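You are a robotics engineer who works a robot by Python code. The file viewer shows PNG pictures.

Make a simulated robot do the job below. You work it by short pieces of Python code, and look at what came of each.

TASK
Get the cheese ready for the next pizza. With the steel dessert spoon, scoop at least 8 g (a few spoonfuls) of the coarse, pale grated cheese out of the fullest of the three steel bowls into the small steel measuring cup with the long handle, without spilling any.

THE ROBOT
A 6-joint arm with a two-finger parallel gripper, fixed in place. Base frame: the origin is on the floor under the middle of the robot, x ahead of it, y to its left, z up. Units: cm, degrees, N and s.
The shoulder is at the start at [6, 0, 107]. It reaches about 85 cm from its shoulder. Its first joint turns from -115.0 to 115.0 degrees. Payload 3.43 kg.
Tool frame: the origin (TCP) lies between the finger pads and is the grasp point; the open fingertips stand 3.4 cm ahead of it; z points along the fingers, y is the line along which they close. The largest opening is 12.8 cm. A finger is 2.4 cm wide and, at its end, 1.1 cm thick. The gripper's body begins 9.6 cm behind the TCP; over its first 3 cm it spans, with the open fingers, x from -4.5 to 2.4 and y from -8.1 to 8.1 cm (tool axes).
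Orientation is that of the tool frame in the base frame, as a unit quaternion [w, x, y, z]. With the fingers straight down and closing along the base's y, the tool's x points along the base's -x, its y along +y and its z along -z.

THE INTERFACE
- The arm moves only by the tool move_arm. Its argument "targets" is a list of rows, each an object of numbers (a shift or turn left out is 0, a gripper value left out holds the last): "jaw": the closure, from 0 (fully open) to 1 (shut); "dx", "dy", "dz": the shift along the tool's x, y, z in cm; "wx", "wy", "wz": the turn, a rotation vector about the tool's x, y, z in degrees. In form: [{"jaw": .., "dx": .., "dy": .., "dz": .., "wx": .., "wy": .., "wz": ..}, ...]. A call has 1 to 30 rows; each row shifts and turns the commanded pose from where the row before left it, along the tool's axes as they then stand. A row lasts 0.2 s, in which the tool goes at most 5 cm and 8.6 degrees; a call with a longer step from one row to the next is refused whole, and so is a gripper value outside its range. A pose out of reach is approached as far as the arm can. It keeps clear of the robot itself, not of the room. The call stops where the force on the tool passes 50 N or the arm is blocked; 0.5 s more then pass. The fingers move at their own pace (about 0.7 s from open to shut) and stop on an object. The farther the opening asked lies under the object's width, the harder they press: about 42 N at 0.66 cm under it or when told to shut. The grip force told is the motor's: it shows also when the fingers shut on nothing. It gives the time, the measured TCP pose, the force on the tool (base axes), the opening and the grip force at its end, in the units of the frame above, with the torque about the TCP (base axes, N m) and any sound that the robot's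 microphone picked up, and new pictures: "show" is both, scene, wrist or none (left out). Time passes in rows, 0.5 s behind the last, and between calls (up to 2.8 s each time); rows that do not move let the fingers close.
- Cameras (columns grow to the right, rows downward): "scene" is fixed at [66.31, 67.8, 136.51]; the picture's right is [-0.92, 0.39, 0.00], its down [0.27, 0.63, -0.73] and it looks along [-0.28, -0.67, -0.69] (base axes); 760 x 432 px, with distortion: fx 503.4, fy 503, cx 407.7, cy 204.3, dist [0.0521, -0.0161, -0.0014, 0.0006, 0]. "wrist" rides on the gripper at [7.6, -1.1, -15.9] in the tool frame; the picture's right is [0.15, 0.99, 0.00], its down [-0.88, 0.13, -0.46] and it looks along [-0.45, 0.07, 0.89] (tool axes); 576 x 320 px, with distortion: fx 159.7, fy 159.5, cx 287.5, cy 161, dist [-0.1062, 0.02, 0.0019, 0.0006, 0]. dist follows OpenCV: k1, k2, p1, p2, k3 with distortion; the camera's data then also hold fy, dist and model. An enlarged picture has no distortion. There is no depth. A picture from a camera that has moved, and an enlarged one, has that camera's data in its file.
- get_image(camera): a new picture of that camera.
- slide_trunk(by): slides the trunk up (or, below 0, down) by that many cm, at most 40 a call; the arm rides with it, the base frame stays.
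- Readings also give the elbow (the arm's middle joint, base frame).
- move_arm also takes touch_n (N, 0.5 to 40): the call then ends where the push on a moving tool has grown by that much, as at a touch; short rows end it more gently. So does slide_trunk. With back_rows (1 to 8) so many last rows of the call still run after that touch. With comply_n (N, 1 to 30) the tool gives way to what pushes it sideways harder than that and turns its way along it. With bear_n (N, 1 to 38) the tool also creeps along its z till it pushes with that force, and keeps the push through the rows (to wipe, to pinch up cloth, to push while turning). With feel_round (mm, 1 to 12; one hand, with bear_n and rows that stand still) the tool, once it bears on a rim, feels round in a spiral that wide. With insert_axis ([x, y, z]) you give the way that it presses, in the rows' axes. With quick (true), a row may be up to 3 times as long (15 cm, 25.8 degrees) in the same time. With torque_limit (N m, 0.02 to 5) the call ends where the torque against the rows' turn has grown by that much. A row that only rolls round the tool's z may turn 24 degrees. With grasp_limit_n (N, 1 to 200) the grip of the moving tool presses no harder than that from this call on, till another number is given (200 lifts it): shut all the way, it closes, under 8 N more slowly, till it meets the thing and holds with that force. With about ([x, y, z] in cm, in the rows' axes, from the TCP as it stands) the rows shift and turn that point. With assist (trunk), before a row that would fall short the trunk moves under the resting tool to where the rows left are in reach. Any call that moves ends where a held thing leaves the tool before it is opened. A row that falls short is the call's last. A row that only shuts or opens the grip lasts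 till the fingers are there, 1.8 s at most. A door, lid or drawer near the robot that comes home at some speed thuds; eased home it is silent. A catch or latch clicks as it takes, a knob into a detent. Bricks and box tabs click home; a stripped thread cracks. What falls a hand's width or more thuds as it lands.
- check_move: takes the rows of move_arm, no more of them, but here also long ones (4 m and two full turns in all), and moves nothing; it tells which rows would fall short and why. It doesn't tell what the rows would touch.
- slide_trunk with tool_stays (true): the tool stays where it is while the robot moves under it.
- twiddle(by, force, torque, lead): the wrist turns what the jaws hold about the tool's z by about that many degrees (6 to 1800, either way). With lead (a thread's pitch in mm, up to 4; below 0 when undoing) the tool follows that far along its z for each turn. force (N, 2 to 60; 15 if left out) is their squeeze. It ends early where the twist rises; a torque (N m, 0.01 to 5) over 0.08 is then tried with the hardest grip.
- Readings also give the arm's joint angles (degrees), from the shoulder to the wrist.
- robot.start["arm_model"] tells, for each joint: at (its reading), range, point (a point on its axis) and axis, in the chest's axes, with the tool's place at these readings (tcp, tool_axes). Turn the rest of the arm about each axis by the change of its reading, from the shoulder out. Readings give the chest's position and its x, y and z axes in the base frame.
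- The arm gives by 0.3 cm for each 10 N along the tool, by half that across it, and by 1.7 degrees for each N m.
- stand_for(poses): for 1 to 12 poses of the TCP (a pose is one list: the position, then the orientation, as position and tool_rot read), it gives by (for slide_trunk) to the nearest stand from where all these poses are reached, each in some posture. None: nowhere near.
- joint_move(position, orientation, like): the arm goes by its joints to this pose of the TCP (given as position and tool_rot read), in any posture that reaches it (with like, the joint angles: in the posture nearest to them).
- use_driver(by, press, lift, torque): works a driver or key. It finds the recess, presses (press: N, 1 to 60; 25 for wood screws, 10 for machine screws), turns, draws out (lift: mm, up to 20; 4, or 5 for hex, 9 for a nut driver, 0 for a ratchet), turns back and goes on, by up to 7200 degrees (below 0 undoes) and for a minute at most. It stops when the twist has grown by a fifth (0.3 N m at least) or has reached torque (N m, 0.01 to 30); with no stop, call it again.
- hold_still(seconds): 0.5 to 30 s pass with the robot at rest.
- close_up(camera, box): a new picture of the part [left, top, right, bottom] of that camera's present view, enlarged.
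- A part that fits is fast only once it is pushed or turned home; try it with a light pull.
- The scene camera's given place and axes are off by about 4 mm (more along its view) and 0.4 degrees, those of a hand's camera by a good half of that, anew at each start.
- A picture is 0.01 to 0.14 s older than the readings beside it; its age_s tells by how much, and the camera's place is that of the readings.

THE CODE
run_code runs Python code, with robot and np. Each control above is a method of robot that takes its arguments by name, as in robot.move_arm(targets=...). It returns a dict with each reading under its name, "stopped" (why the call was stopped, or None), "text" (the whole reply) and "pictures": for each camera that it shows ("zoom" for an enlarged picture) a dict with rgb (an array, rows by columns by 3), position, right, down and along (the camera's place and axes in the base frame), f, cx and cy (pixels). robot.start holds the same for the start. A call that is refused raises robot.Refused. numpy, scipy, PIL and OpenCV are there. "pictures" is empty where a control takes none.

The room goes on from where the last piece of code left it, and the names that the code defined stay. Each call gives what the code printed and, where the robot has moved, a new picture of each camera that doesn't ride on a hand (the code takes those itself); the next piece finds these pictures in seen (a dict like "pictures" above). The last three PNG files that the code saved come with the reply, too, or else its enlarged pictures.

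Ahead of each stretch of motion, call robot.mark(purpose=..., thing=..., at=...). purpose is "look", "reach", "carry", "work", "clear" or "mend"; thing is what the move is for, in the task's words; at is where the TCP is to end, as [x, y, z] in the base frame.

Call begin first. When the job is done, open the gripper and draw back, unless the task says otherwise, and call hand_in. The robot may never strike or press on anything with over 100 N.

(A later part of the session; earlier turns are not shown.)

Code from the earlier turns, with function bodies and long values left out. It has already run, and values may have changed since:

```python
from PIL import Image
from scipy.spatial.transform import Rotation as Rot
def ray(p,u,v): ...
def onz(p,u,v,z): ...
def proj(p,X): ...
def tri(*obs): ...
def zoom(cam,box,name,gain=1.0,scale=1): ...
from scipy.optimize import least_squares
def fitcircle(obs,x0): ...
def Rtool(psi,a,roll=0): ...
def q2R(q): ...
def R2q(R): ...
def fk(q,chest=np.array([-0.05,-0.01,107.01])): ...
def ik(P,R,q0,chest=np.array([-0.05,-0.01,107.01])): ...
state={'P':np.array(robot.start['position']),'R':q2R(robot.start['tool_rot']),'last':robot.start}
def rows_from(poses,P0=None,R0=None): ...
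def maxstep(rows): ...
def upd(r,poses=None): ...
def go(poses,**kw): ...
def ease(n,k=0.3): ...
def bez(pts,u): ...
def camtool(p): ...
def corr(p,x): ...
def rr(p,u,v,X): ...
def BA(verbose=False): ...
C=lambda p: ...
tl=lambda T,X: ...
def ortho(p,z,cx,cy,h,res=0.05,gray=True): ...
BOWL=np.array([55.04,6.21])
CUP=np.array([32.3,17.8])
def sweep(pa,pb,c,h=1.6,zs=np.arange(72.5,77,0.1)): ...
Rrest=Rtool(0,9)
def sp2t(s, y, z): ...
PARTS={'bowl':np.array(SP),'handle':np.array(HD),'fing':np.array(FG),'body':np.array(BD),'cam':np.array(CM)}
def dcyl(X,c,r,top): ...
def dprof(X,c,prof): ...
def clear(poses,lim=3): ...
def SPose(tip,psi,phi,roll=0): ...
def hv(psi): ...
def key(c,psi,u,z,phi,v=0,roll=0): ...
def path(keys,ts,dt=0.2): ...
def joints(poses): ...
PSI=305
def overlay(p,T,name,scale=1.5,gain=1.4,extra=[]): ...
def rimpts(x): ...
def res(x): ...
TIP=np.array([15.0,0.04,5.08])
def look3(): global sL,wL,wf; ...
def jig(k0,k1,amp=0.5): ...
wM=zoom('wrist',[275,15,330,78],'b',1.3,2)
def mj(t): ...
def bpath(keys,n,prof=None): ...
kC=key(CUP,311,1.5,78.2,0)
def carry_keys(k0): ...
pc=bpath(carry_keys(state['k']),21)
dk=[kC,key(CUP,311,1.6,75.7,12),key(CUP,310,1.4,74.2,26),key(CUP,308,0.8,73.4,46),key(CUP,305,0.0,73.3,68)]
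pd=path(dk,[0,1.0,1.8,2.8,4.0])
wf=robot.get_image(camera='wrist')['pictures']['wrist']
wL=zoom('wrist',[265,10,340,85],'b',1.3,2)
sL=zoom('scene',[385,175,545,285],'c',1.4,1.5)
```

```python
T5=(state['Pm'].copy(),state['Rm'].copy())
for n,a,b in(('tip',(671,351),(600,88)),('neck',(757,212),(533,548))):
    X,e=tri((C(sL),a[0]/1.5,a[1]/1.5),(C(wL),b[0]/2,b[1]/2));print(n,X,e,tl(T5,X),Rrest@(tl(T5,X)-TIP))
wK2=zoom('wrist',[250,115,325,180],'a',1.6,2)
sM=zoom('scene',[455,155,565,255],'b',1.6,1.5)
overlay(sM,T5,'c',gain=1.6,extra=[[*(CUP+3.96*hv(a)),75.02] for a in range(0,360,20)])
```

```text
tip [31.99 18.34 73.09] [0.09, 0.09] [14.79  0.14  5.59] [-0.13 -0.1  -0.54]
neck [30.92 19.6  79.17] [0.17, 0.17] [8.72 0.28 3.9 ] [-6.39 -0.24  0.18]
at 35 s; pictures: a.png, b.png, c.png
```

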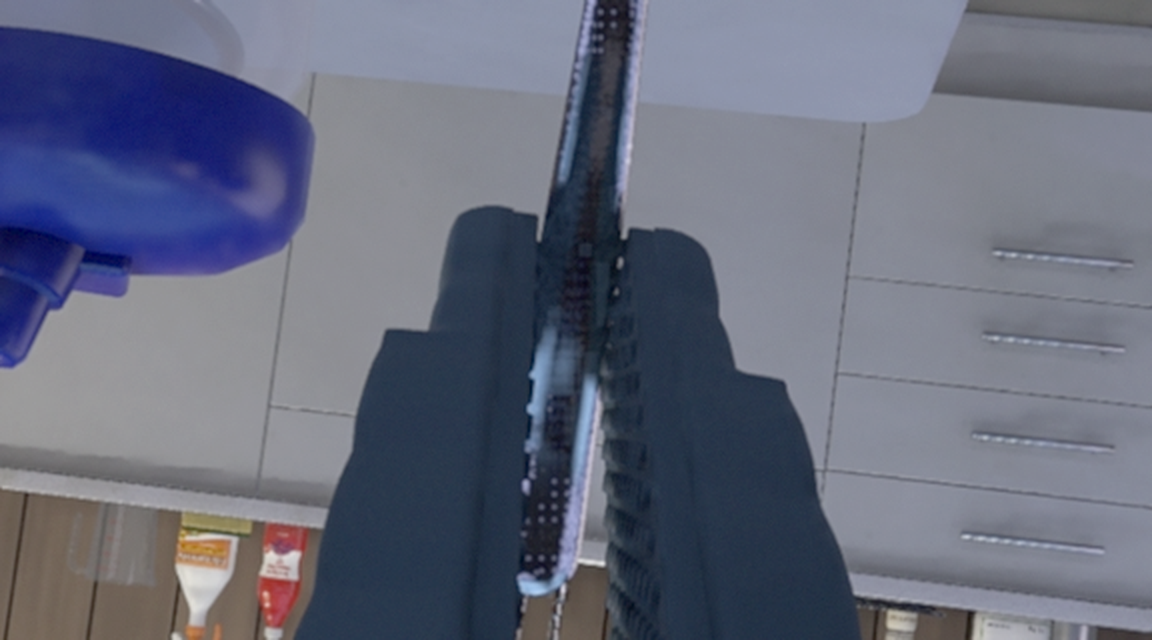

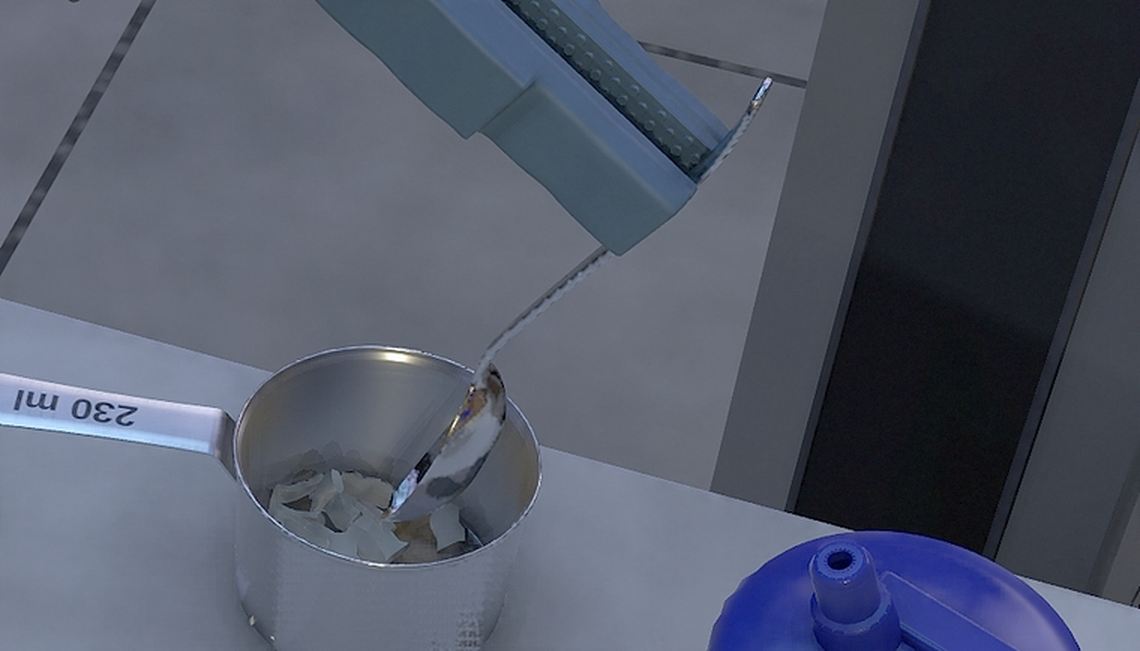

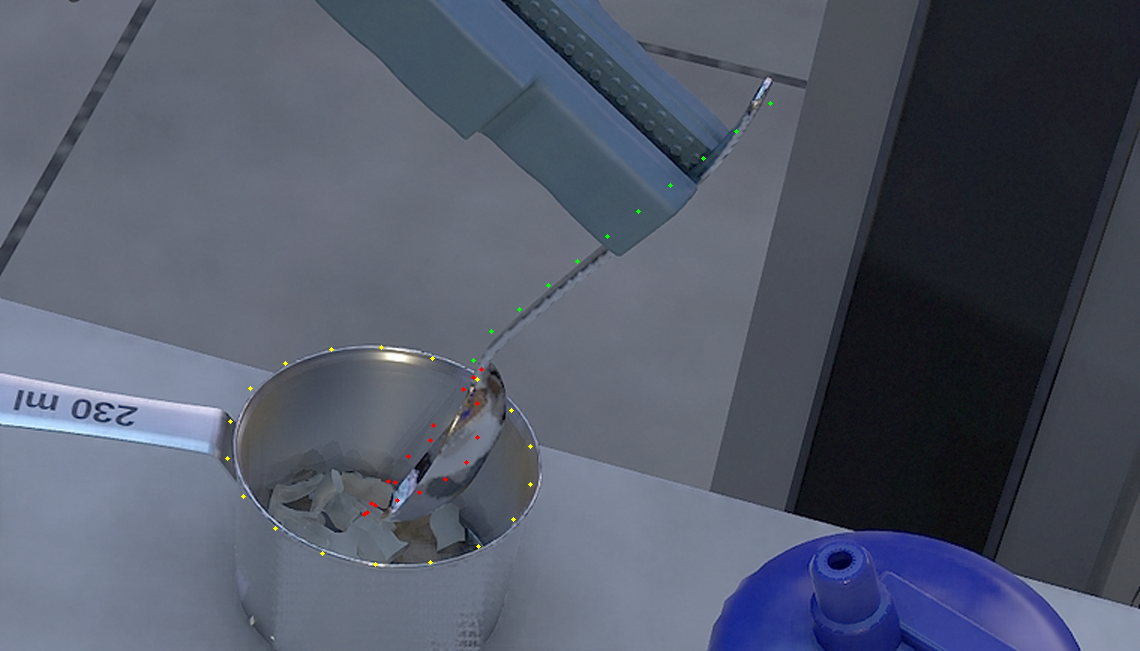

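```python
def fitcup(p,pts,sc_=1.5):
    X=np.array([onz(C(p),u/sc_,v/sc_,75.02)[:2] for u,v in pts])
    s=least_squares(lambda c:np.linalg.norm(X-c[:2],axis=1)-c[2],[*CUP,3.96]);return s.x
print(fitcup(sL,[(530,285),(809,312),(665,196),(680,396),(570,218),(570,362)]))
CUP=fitcup(sL,[(530,285),(809,312),(665,196),(680,396),(570,218),(570,362)])[:2]
TIP=np.array([14.85,0.1,5.6])
SP=[sp2t(s,0,z) for s,z in[(0,0),(-.7,-.45),(-1.5,-.8),(-2.5,-1.1),(-3.5,-1.2),(-4.5,-1.0),(-5.5,-.5),(-6.15,.2)]]
SP+=[sp2t(s,y*k,0) for s,y in[(-.3,.7),(-1,1.2),(-2,1.7),(-3.5,1.97),(-5,1.5)] for k in(1,-1)]
PARTS['bowl']=np.array(SP)
PARTS['handle']=np.array([[x,k*.6,np.interp(x,[-4.1,-2,0,2,6,8.7],[2.6,3.2,3.3,3.35,3.45,4])] for x in np.arange(-4.1,8.7,.4) for k in(1,-1)])
def curk():
    k=list(state['k']);k[:3]=state['P']+state['R']@TIP;return k
def back_path(v):
    k0=curk();kE=key(BOWL,PSI,-3.9,74.8,44,v)
    keys=[k0,[k0[0]+.3,k0[1]-.3,77.0,305,63,0],[37,15.2,79.3,305,56,0],[46.5,11.5+v*.4,80.0,305,48,0],[kE[0]-1.3,kE[1]+1.0,77.8,305,45,0],kE]
    return path(keys,[0,.7,1.3,2.0,2.6,3.2]),kE
def scoop_keys(v,ue=5.0):
    return [curk(),key(BOWL,PSI,-1.2,71.8,42,v),key(BOWL,PSI,2.2,71.4,34,v),key(BOWL,PSI,ue,72.0,26,v),key(BOWL,PSI,ue+.6,74.8,16,v*.9),key(BOWL,PSI,ue+.2,77.6,6,v*.6),key(BOWL,PSI,4.5,79.6,-1,v*.4)]
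V=2.4
pb,kE=back_path(V);print(maxstep(rows_from(pb)),clear(pb));joints(pb)
robot.mark(purpose='carry',thing='steel dessert spoon',at=pb[-1][0].tolist())
r=go(pb);state['k']=kE
wL=zoom('wrist',[265,10,340,85],'a',1.3,2)
sL=zoom('scene',[255,140,445,280],'b',1.4,1.5)
sN=zoom('scene',[440,195,520,265],'c',1.6,1.5)
```

```text
[32.12 17.86  4.  ]
(np.float64(2.7007879945932203), np.float64(2.566704297993465)) {('bowl', 'cup'): (1.69, 0), ('bowl', 'cbowl'): (1.23, 14), ('handle', 'cbowl'): (2.73, 15)}
qmin [  -8.03   26.17   -0.     72.91   31.46   71.44 -157.52] qmax [  -5.     51.55    0.    120.3    50.53   77.98 -130.02] maxstep [1.15 4.87 0.   7.28 2.46 1.41 2.94]
t 38.5 stop None pos [49.66, 18.12, 87.79] err [-0.06 -0.05 -0.11] [ 0.36 -0.19  0.11] F [0.2, -0.7, -0.7] M [0.03, 0.05, -0.02] open 1.02 41.9 q [-6.9, 51.5, 0.0, 73.5, 31.9, 75.6, -131.7] []
at 38 s; pictures: scene, a.png, b.png, c.png
```

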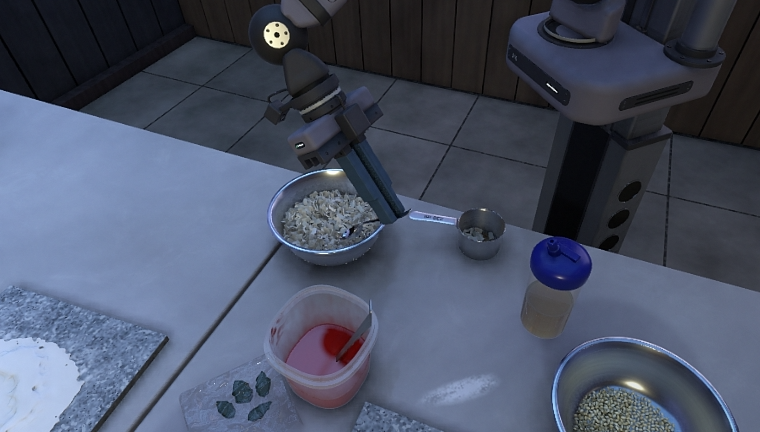

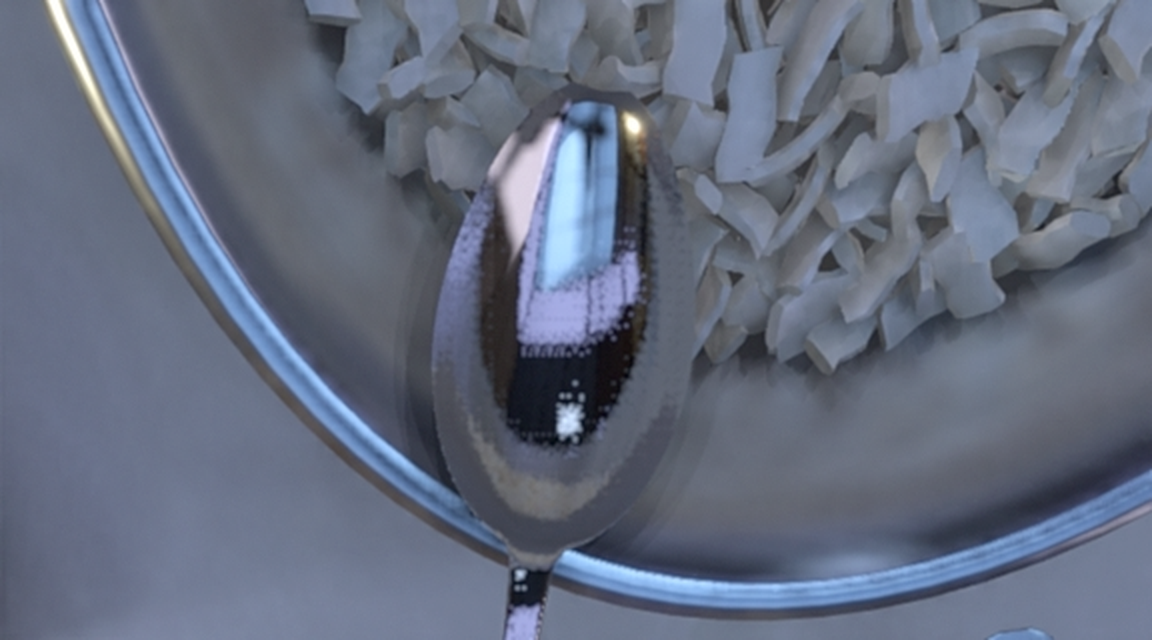

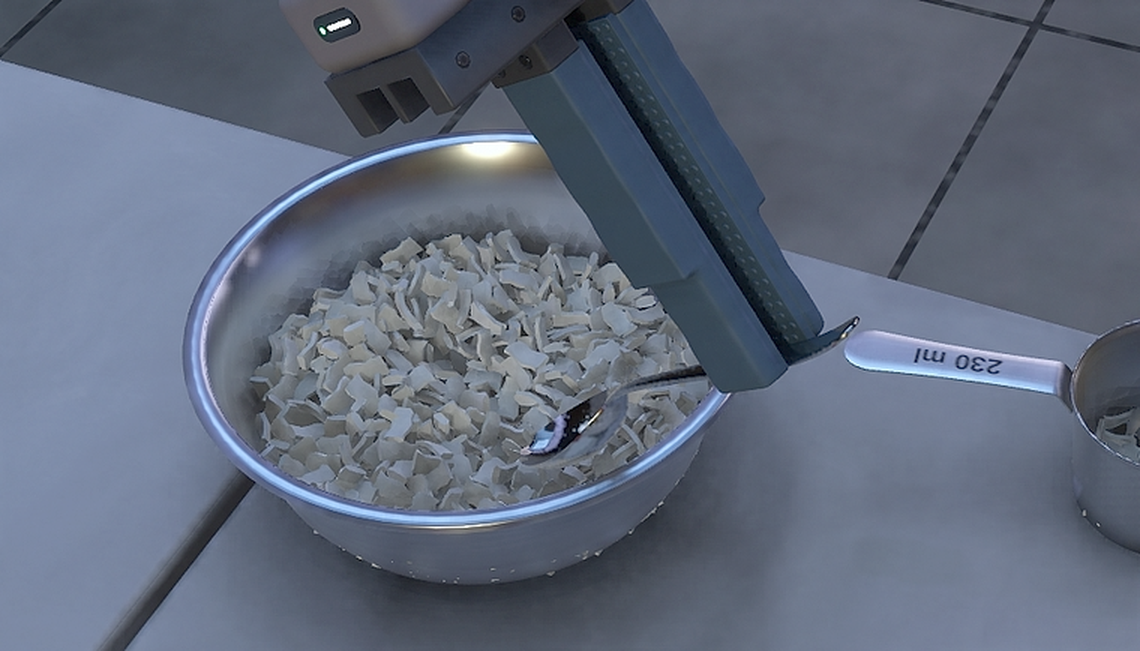

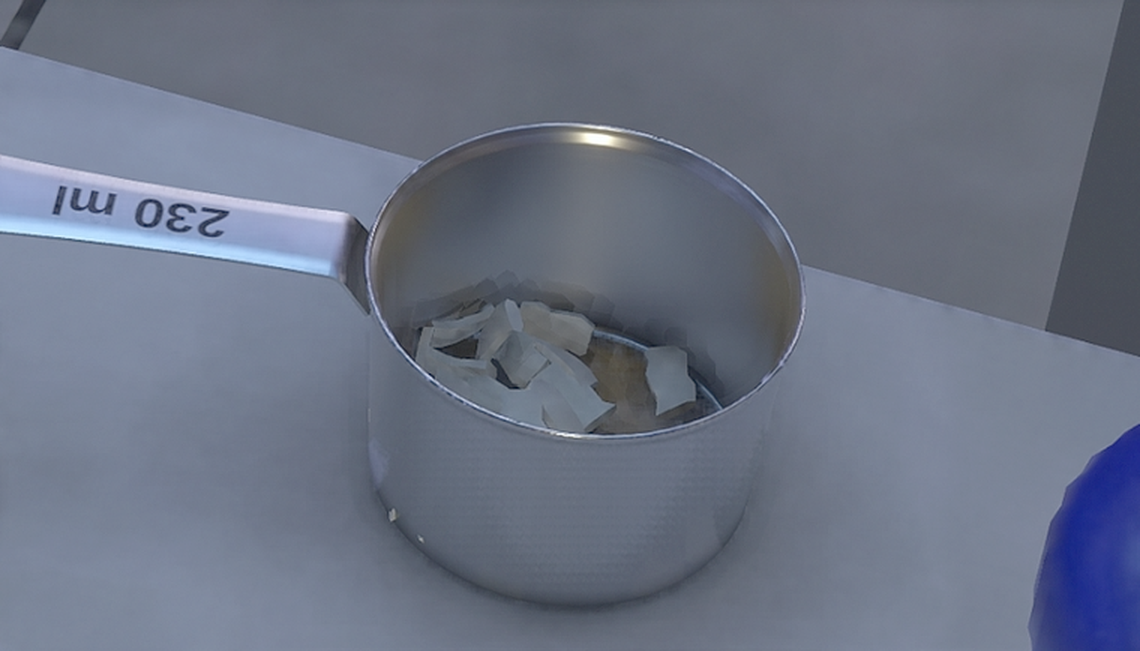

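```python
def do_scoop(v,ue,keys=None,ts=[0,1.0,2.0,2.8,3.6,4.4,5.0]):
    sk=scoop_keys(v,ue) if keys is None else keys
    kJ=key(BOWL,PSI,4.2,80.4,-6,v*.3)
    ps=path(sk,ts)+jig(sk[-1],kJ);print(len(ps),maxstep(rows_from(ps)),clear(ps))
    assert min(d for d,i in clear(ps).values())>0.5
    robot.mark(purpose='work',thing='grated cheese',at=ps[-1][0].tolist())
    r=go(ps,touch_n=3.5)
    if not r['stopped']: state['k']=kJ
    return r
def lookload():
    global sM,wM,sN
    sM=zoom('scene',[285,165,365,225],'a',1.4,1.5)
    wM=zoom('wrist',[265,10,340,85],'b',1.3,2)
    sN=zoom('scene',[250,150,530,310],'c',1.4,1.5)
r=do_scoop(V,4.7);lookload()
```

```text
30 (np.float64(1.0777058461810332), np.float64(2.8858530661809385)) {('bowl', 'cbowl'): (1.1, 9), ('handle', 'cbowl'): (1.14, 14), ('fing', 'cbowl'): (0.9, 14)}
t 46.0 stop None pos [49.08, 16.17, 81.78] err [ 0.02 -0.01 -0.19] [ 0.05 -0.14  0.31] F [1.0, 0.3, -1.1] M [0.07, 0.02, -0.02] open 1.03 42.2 q [-28.6, 41.7, 0.0, 97.5, -22.6, 41.2, -79.0] []
at 46 s; pictures: scene, a.png, b.png, c.png
```

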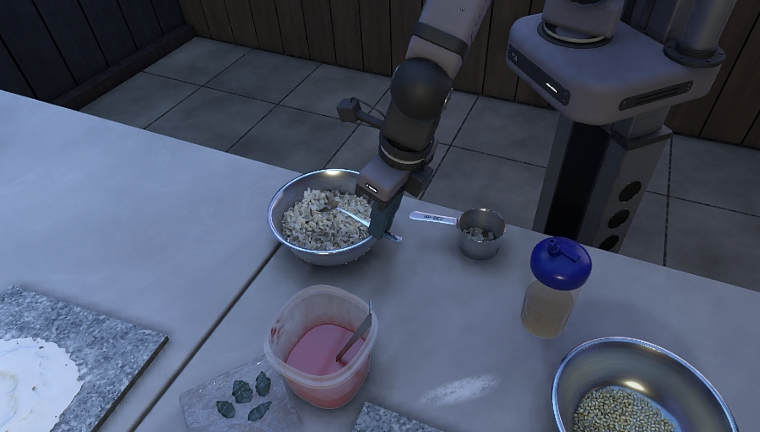

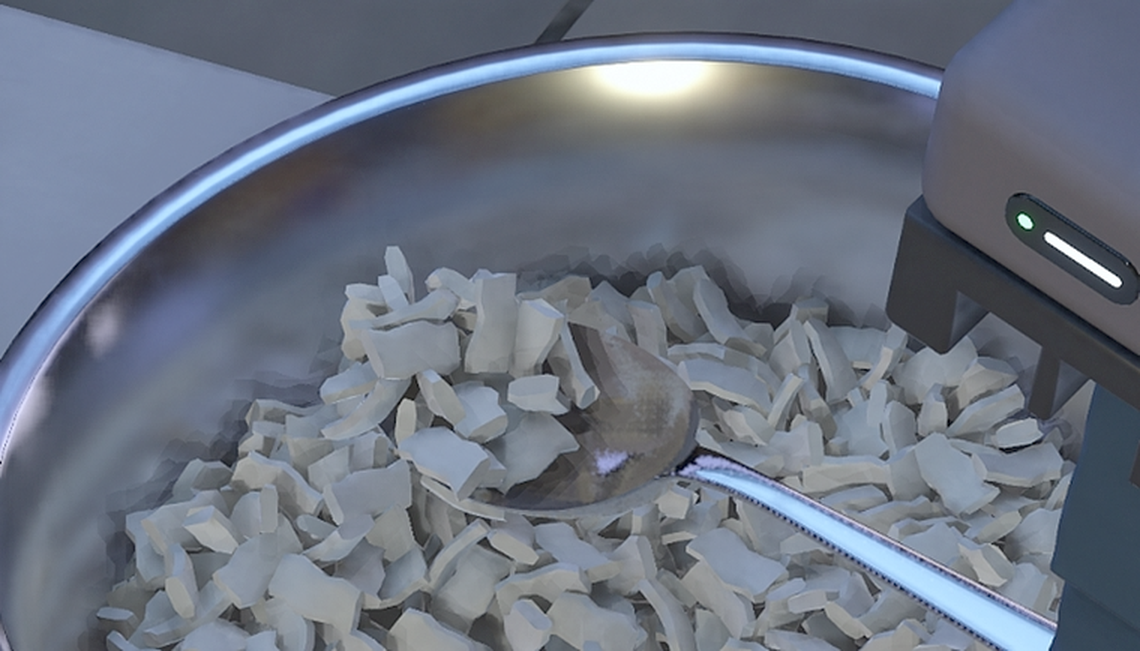

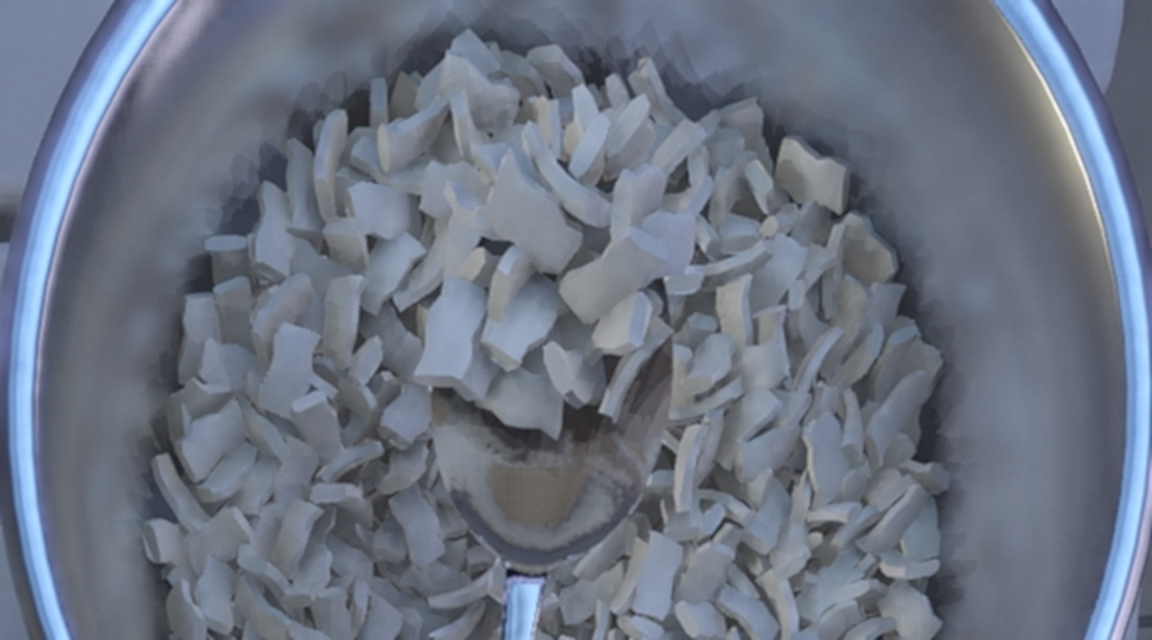

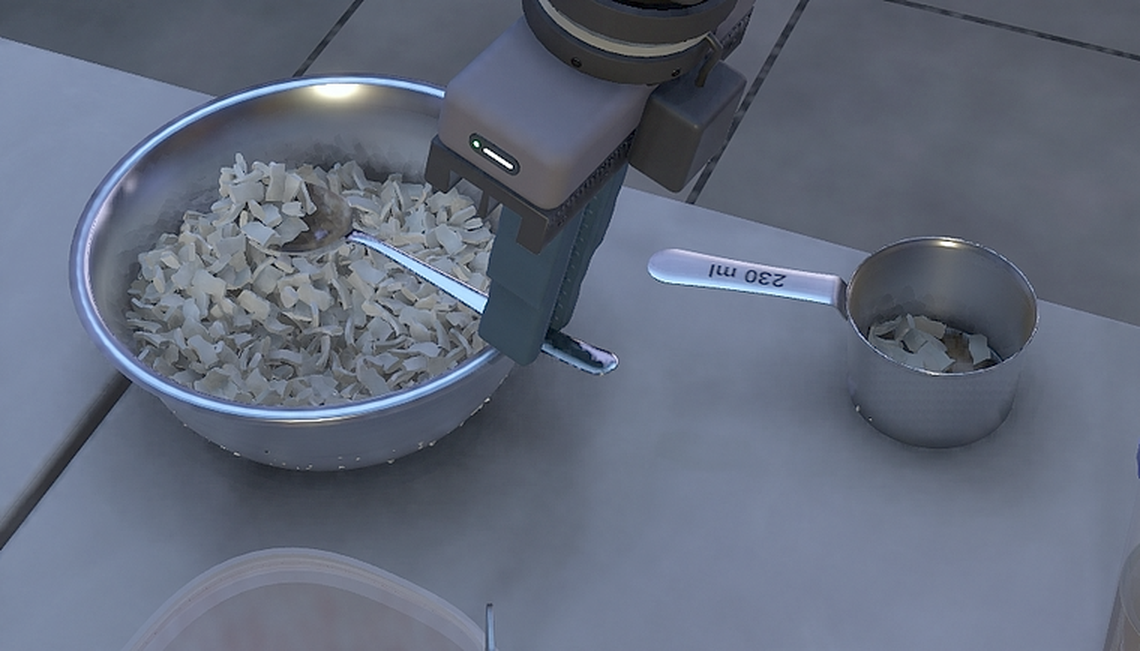

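```python
T6=(state['Pm'].copy(),state['Rm'].copy())
X,e=tri((C(sM),682/1.5,464/1.5),(C(wM),527/2,570/2));print('neck',X,e,tl(T6,X))
wK2=zoom('wrist',[250,115,325,180],'a',1.6,2)
sO=zoom('scene',[300,185,410,255],'b',1.6,1.5)
overlay(sO,T6,'c',gain=1.6)
```

```text
neck [54.55  8.2  78.87] [0.09, 0.09] [8.6  0.05 5.29]
at 46 s; pictures: a.png, b.png, c.png
```

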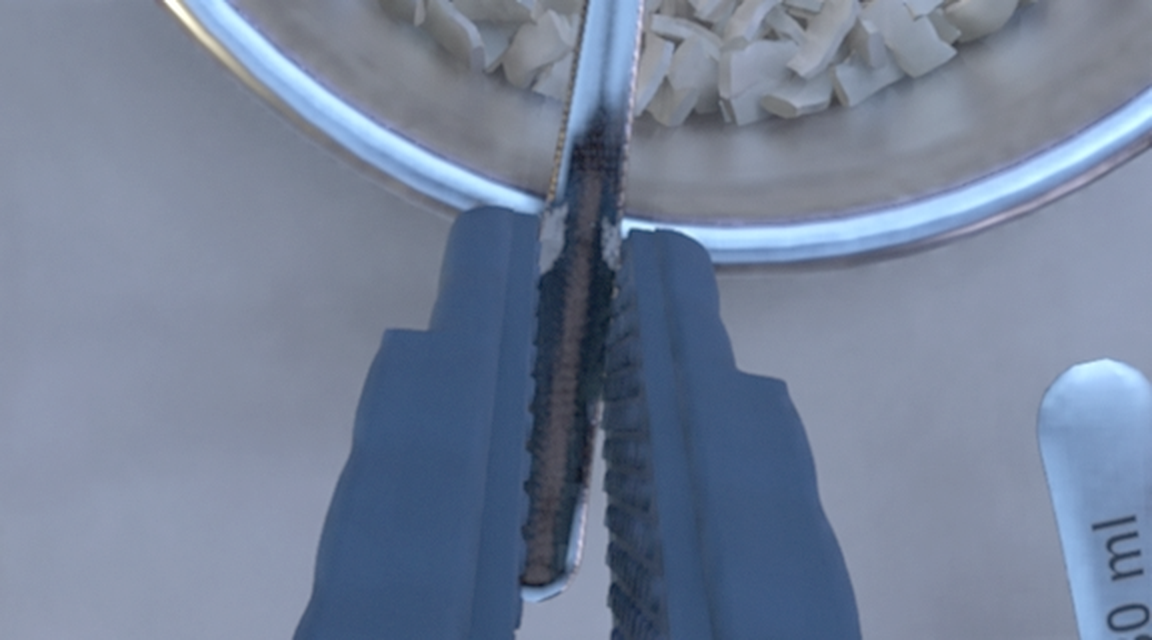

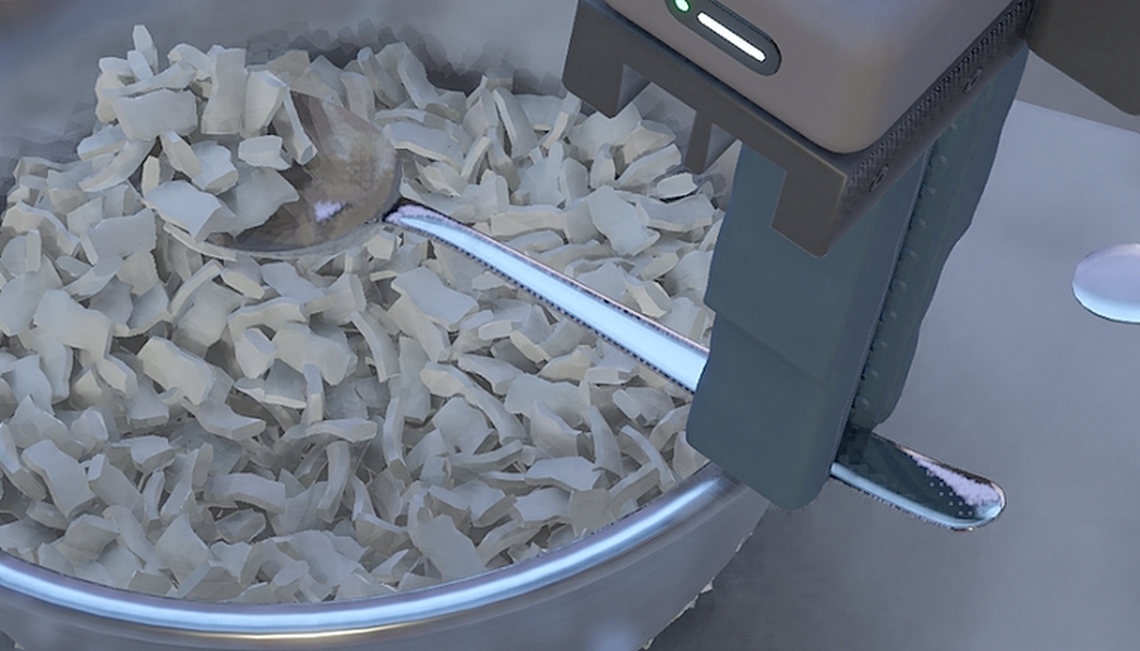

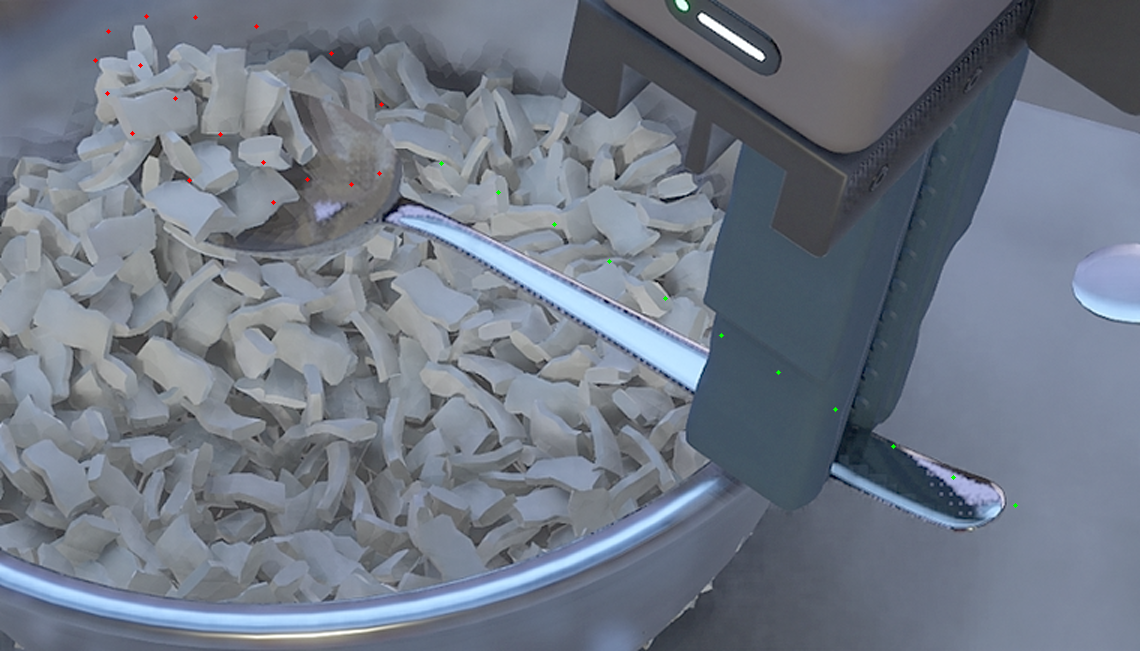

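```python
THETA=9.0
PIV=np.array([-1.2,0,3.05])
def turn_model(d):
    global TIP,THETA,Rrest
    Rm=Rot.from_rotvec([0,-np.radians(d),0]).as_matrix()
    f=lambda X:(X-PIV)@Rm.T+PIV
    TIP=f(TIP);PARTS['bowl']=f(PARTS['bowl']);PARTS['handle']=f(PARTS['handle']);THETA+=d;Rrest=Rtool(0,THETA)
    k=list(state['k']);k[4]+=d;k[:3]=state['P']+state['R']@TIP;state['k']=k
def SPose(tip,psi,phi,roll=0):
    R=Rtool(psi,THETA-phi)
    return (np.array(tip,float)-R@TIP,R)
turn_model(7.5);print(TIP,THETA,state['k'])
overlay(sO,T6,'a',gain=1.6);overlay(wM,T6,'b',scale=2)
kC=key(CUP,311,1.5,78.6,0)
def carry_keys(k0): return [k0,[k0[0]-1,k0[1]+.3,81.5,PSI+1,-6,0],[47,5.5,81.8,PSI+5,-6,0],[35,14,81.8,PSI+8,-5,0],kC]
pc=bpath(carry_keys(state['k']),22);print(maxstep(rows_from(pc)),clear(pc));joints(pc)
def dump_keys(): return [kC,key(CUP,311,1.7,76.2,13),key(CUP,310,1.7,74.7,28),key(CUP,308,1.1,73.8,46),key(CUP,305,0.3,73.6,66)]
pd=path(dump_keys(),[0,.8,1.5,2.4,3.4]);print(maxstep(rows_from(pd,*pc[-1])),clear(pd));joints(pd);
```

```text
[14.38  0.1   7.67] 16.5 [np.float64(58.08609255438863), np.float64(3.1150106829450745), np.float64(78.27582617177029), 305, 1.5, 0]
(np.float64(3.4129600727790415), np.float64(1.1514804513690462)) {('handle', 'cbowl'): (1.25, 0), ('fing', 'cbowl'): (1.4, 0), ('bowl', 'cbowl'): (2.49, 9), ('bowl', 'cup'): (2.7, 21)}
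qmin [-70.62  28.57  -0.    97.38 -34.58  39.5  -78.99] qmax [-28.7   41.75   0.   122.53 -22.58  41.57 -41.43] maxstep [5.18 2.07 0.   3.95 2.08 0.51 4.36]
(np.float64(1.2927029472862703), np.float64(5.337957307427878)) {('bowl', 'cup'): (1.39, 5)}
qmin [ -69.68   18.91   -0.    120.15  -21.45   29.79 -152.28] qmax [ -7.96  30.62   0.   129.79  47.82  66.07 -43.44] maxstep [ 4.96  2.73  0.    2.19  8.75  5.31 11.7 ]
at 46 s; pictures: a.png, b.png
```

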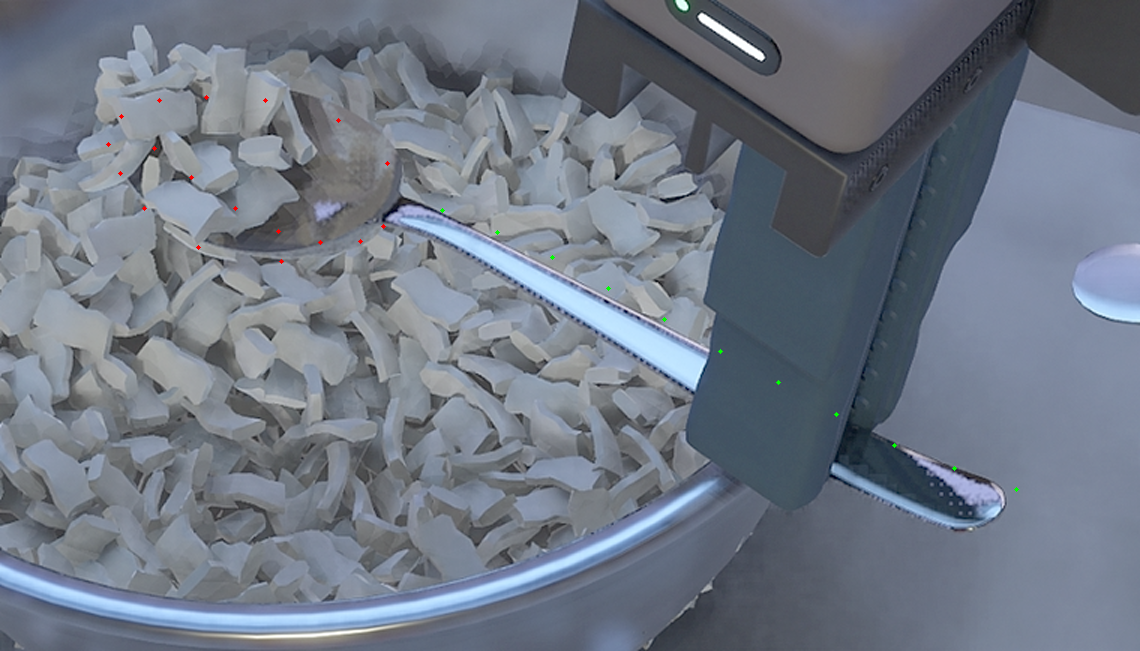

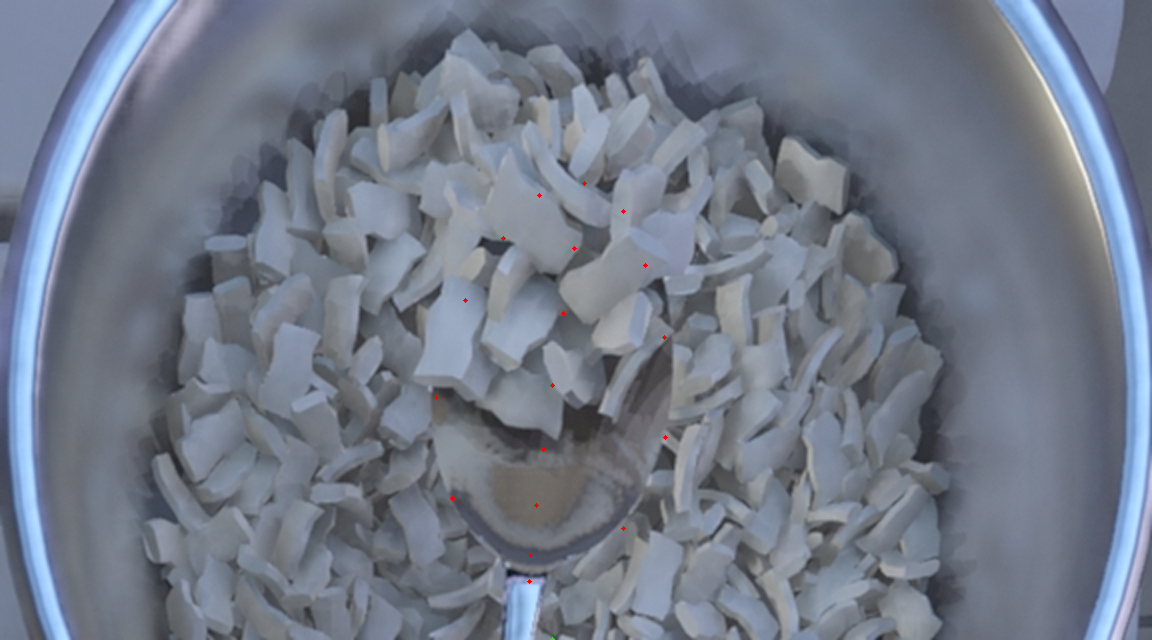

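```python
kC=key(CUP,311,1.5,78.6,-2)
def carry_keys(k0): return [k0,[k0[0]-.5,k0[1]+.2,81.5,PSI+1,-5,0],[47,5.5,81.8,PSI+5,-4,0],[35,14,81.8,PSI+8,-4,0],kC]
def do_carry(n=23):
    global wL,sL
    pc=bpath(carry_keys(curk()),n);print(maxstep(rows_from(pc)),clear(pc))
    assert min(d for d,i in clear(pc).values())>0.7
    robot.mark(purpose='carry',thing='grated cheese',at=pc[-1][0].tolist())
    r=go(pc);state['k']=kC
    wL=zoom('wrist',[265,10,340,85],'a',1.3,2)
    sL=zoom('scene',[385,175,545,285],'b',1.4,1.5)
    overlay(sL,(state['Pm'],state['Rm']),'c',extra=[[*(CUP+3.96*hv(a)),75.02] for a in range(0,360,20)])
do_carry()
```

```text
(np.float64(3.288751848889879), np.float64(0.940157720003979)) {('handle', 'cbowl'): (1.25, 0), ('fing', 'cbowl'): (1.4, 0), ('bowl', 'cbowl'): (2.4, 10), ('bowl', 'cup'): (2.57, 22)}
t 50.9 stop None pos [22.69, 29.05, 81.28] err [ 0.05  0.13 -0.03] [-0.05 -0.16  0.33] F [-0.6, 0.0, -0.9] M [0.08, 0.06, -0.02] open 1.03 42.2 q [-71.7, 33.2, 0.0, 117.8, -24.0, 41.2, -39.1] []
at 51 s; pictures: scene, a.png, b.png, c.png
```

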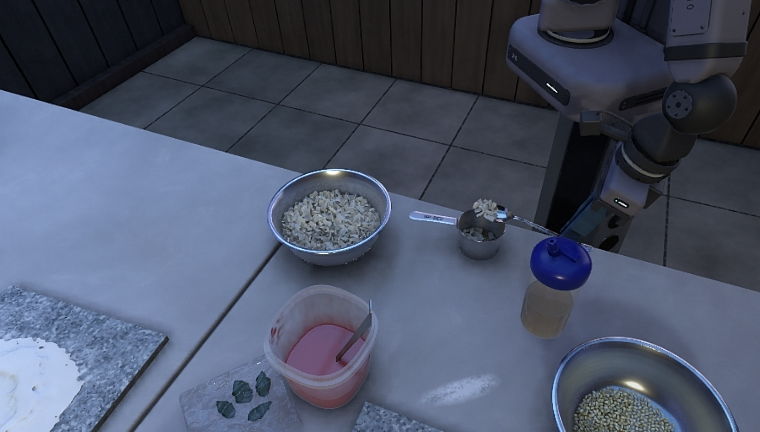

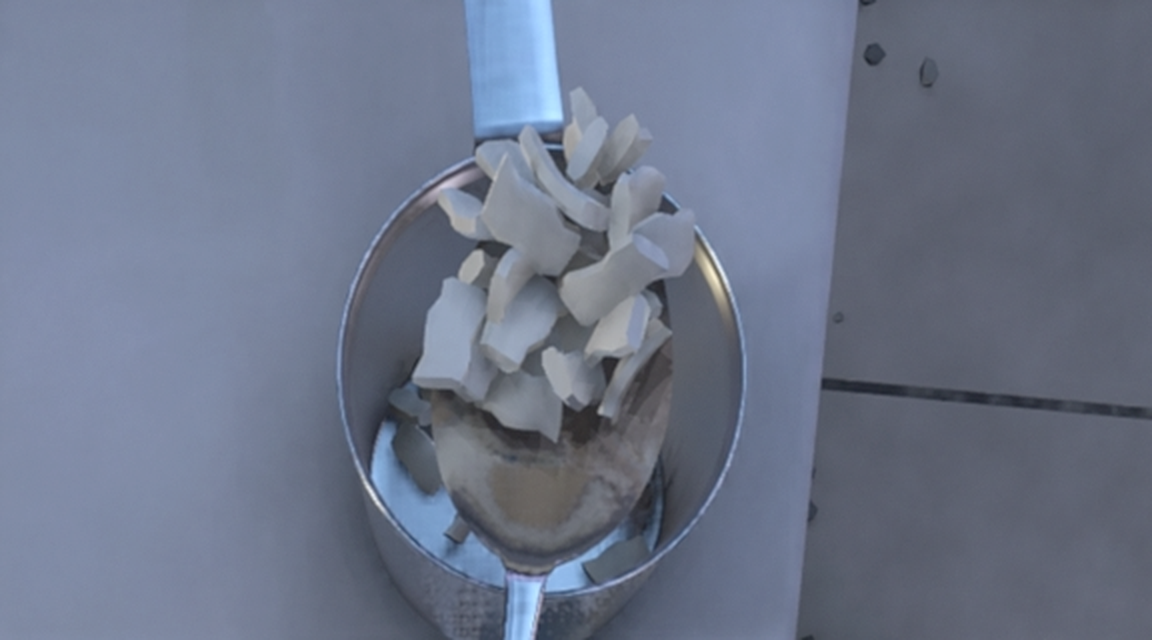

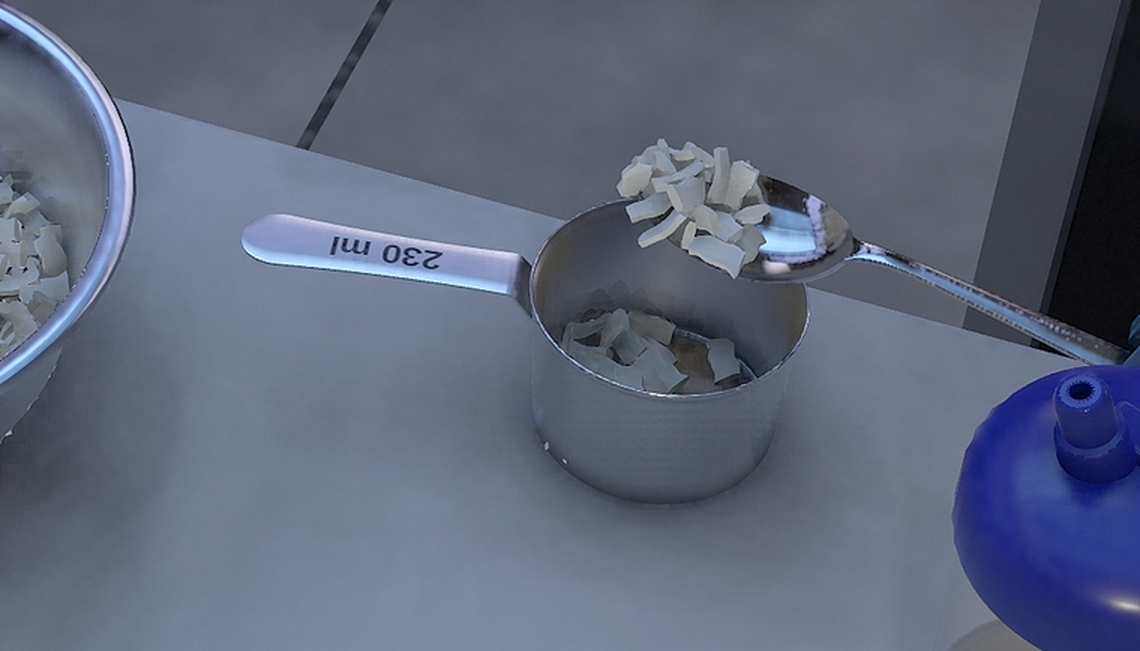

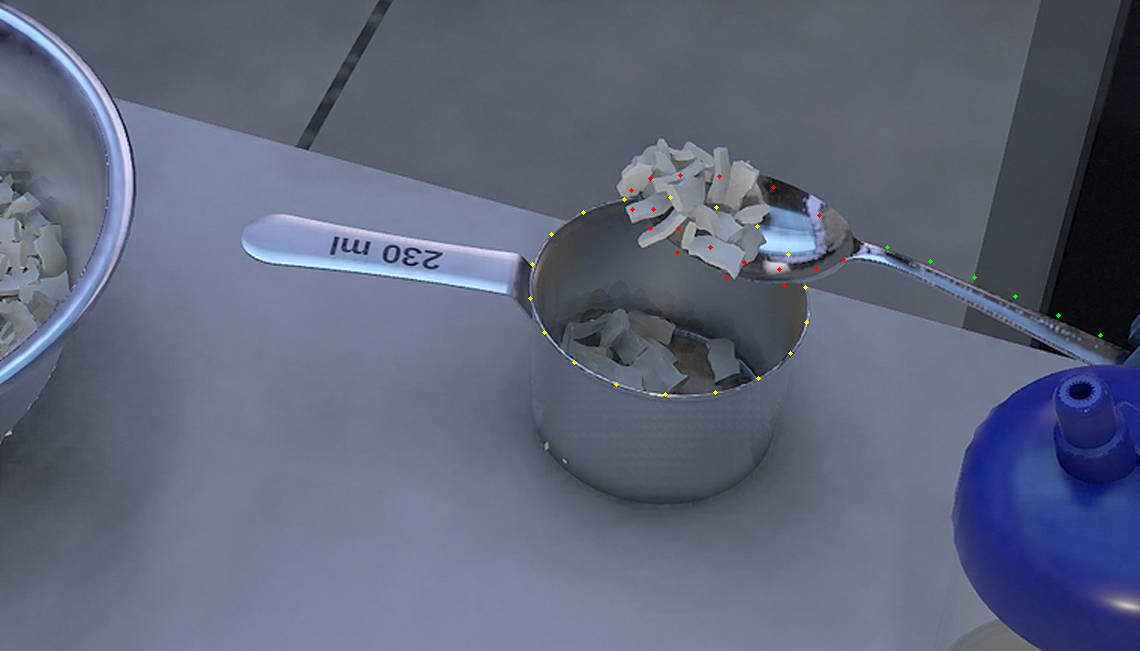

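```python
def dump_keys(dz=0): return [curk(),key(CUP,311,1.5,76.2,12),key(CUP,310,1.4,74.8,27),key(CUP,308,0.9,73.9+dz,46),key(CUP,305,0.1,73.7+dz,66)]
def do_dump(dz=0):
    global wL,sL,sN
    dk=dump_keys(dz);pd=path(dk,[0,.9,1.6,2.5,3.6]);print(maxstep(rows_from(pd)),clear(pd))
    assert min(d for d,i in clear(pd).values())>0.8
    robot.mark(purpose='work',thing='grated cheese into the measuring cup',at=pd[-1][0].tolist())
    r=go(pd);state['k']=dk[-1]
    wL=zoom('wrist',[265,10,340,85],'a',1.3,2)
    sL=zoom('scene',[385,175,545,285],'b',1.4,1.5)
    sN=zoom('scene',[455,155,565,255],'c',1.6,1.5)
    overlay(sN,(state['Pm'],state['Rm']),'c',gain=1.6,extra=[[*(CUP+3.96*hv(a)),75.02] for a in range(0,360,20)])
do_dump()
```

```text
(np.float64(1.1714935686674859), np.float64(4.848829833175688)) {('bowl', 'cup'): (1.19, 6)}
t 55.0 stop None pos [30.2, 20.89, 89.34] err [-0.05  0.18 -0.28] [ 0.23 -0.17  0.17] F [-0.1, 0.8, -0.4] M [0.01, 0.02, 0.03] open 1.03 42.4 q [-8.4, 30.5, 0.0, 121.4, 48.4, 65.6, -152.4] []
at 56 s; pictures: scene, a.png, b.png, c.png
```

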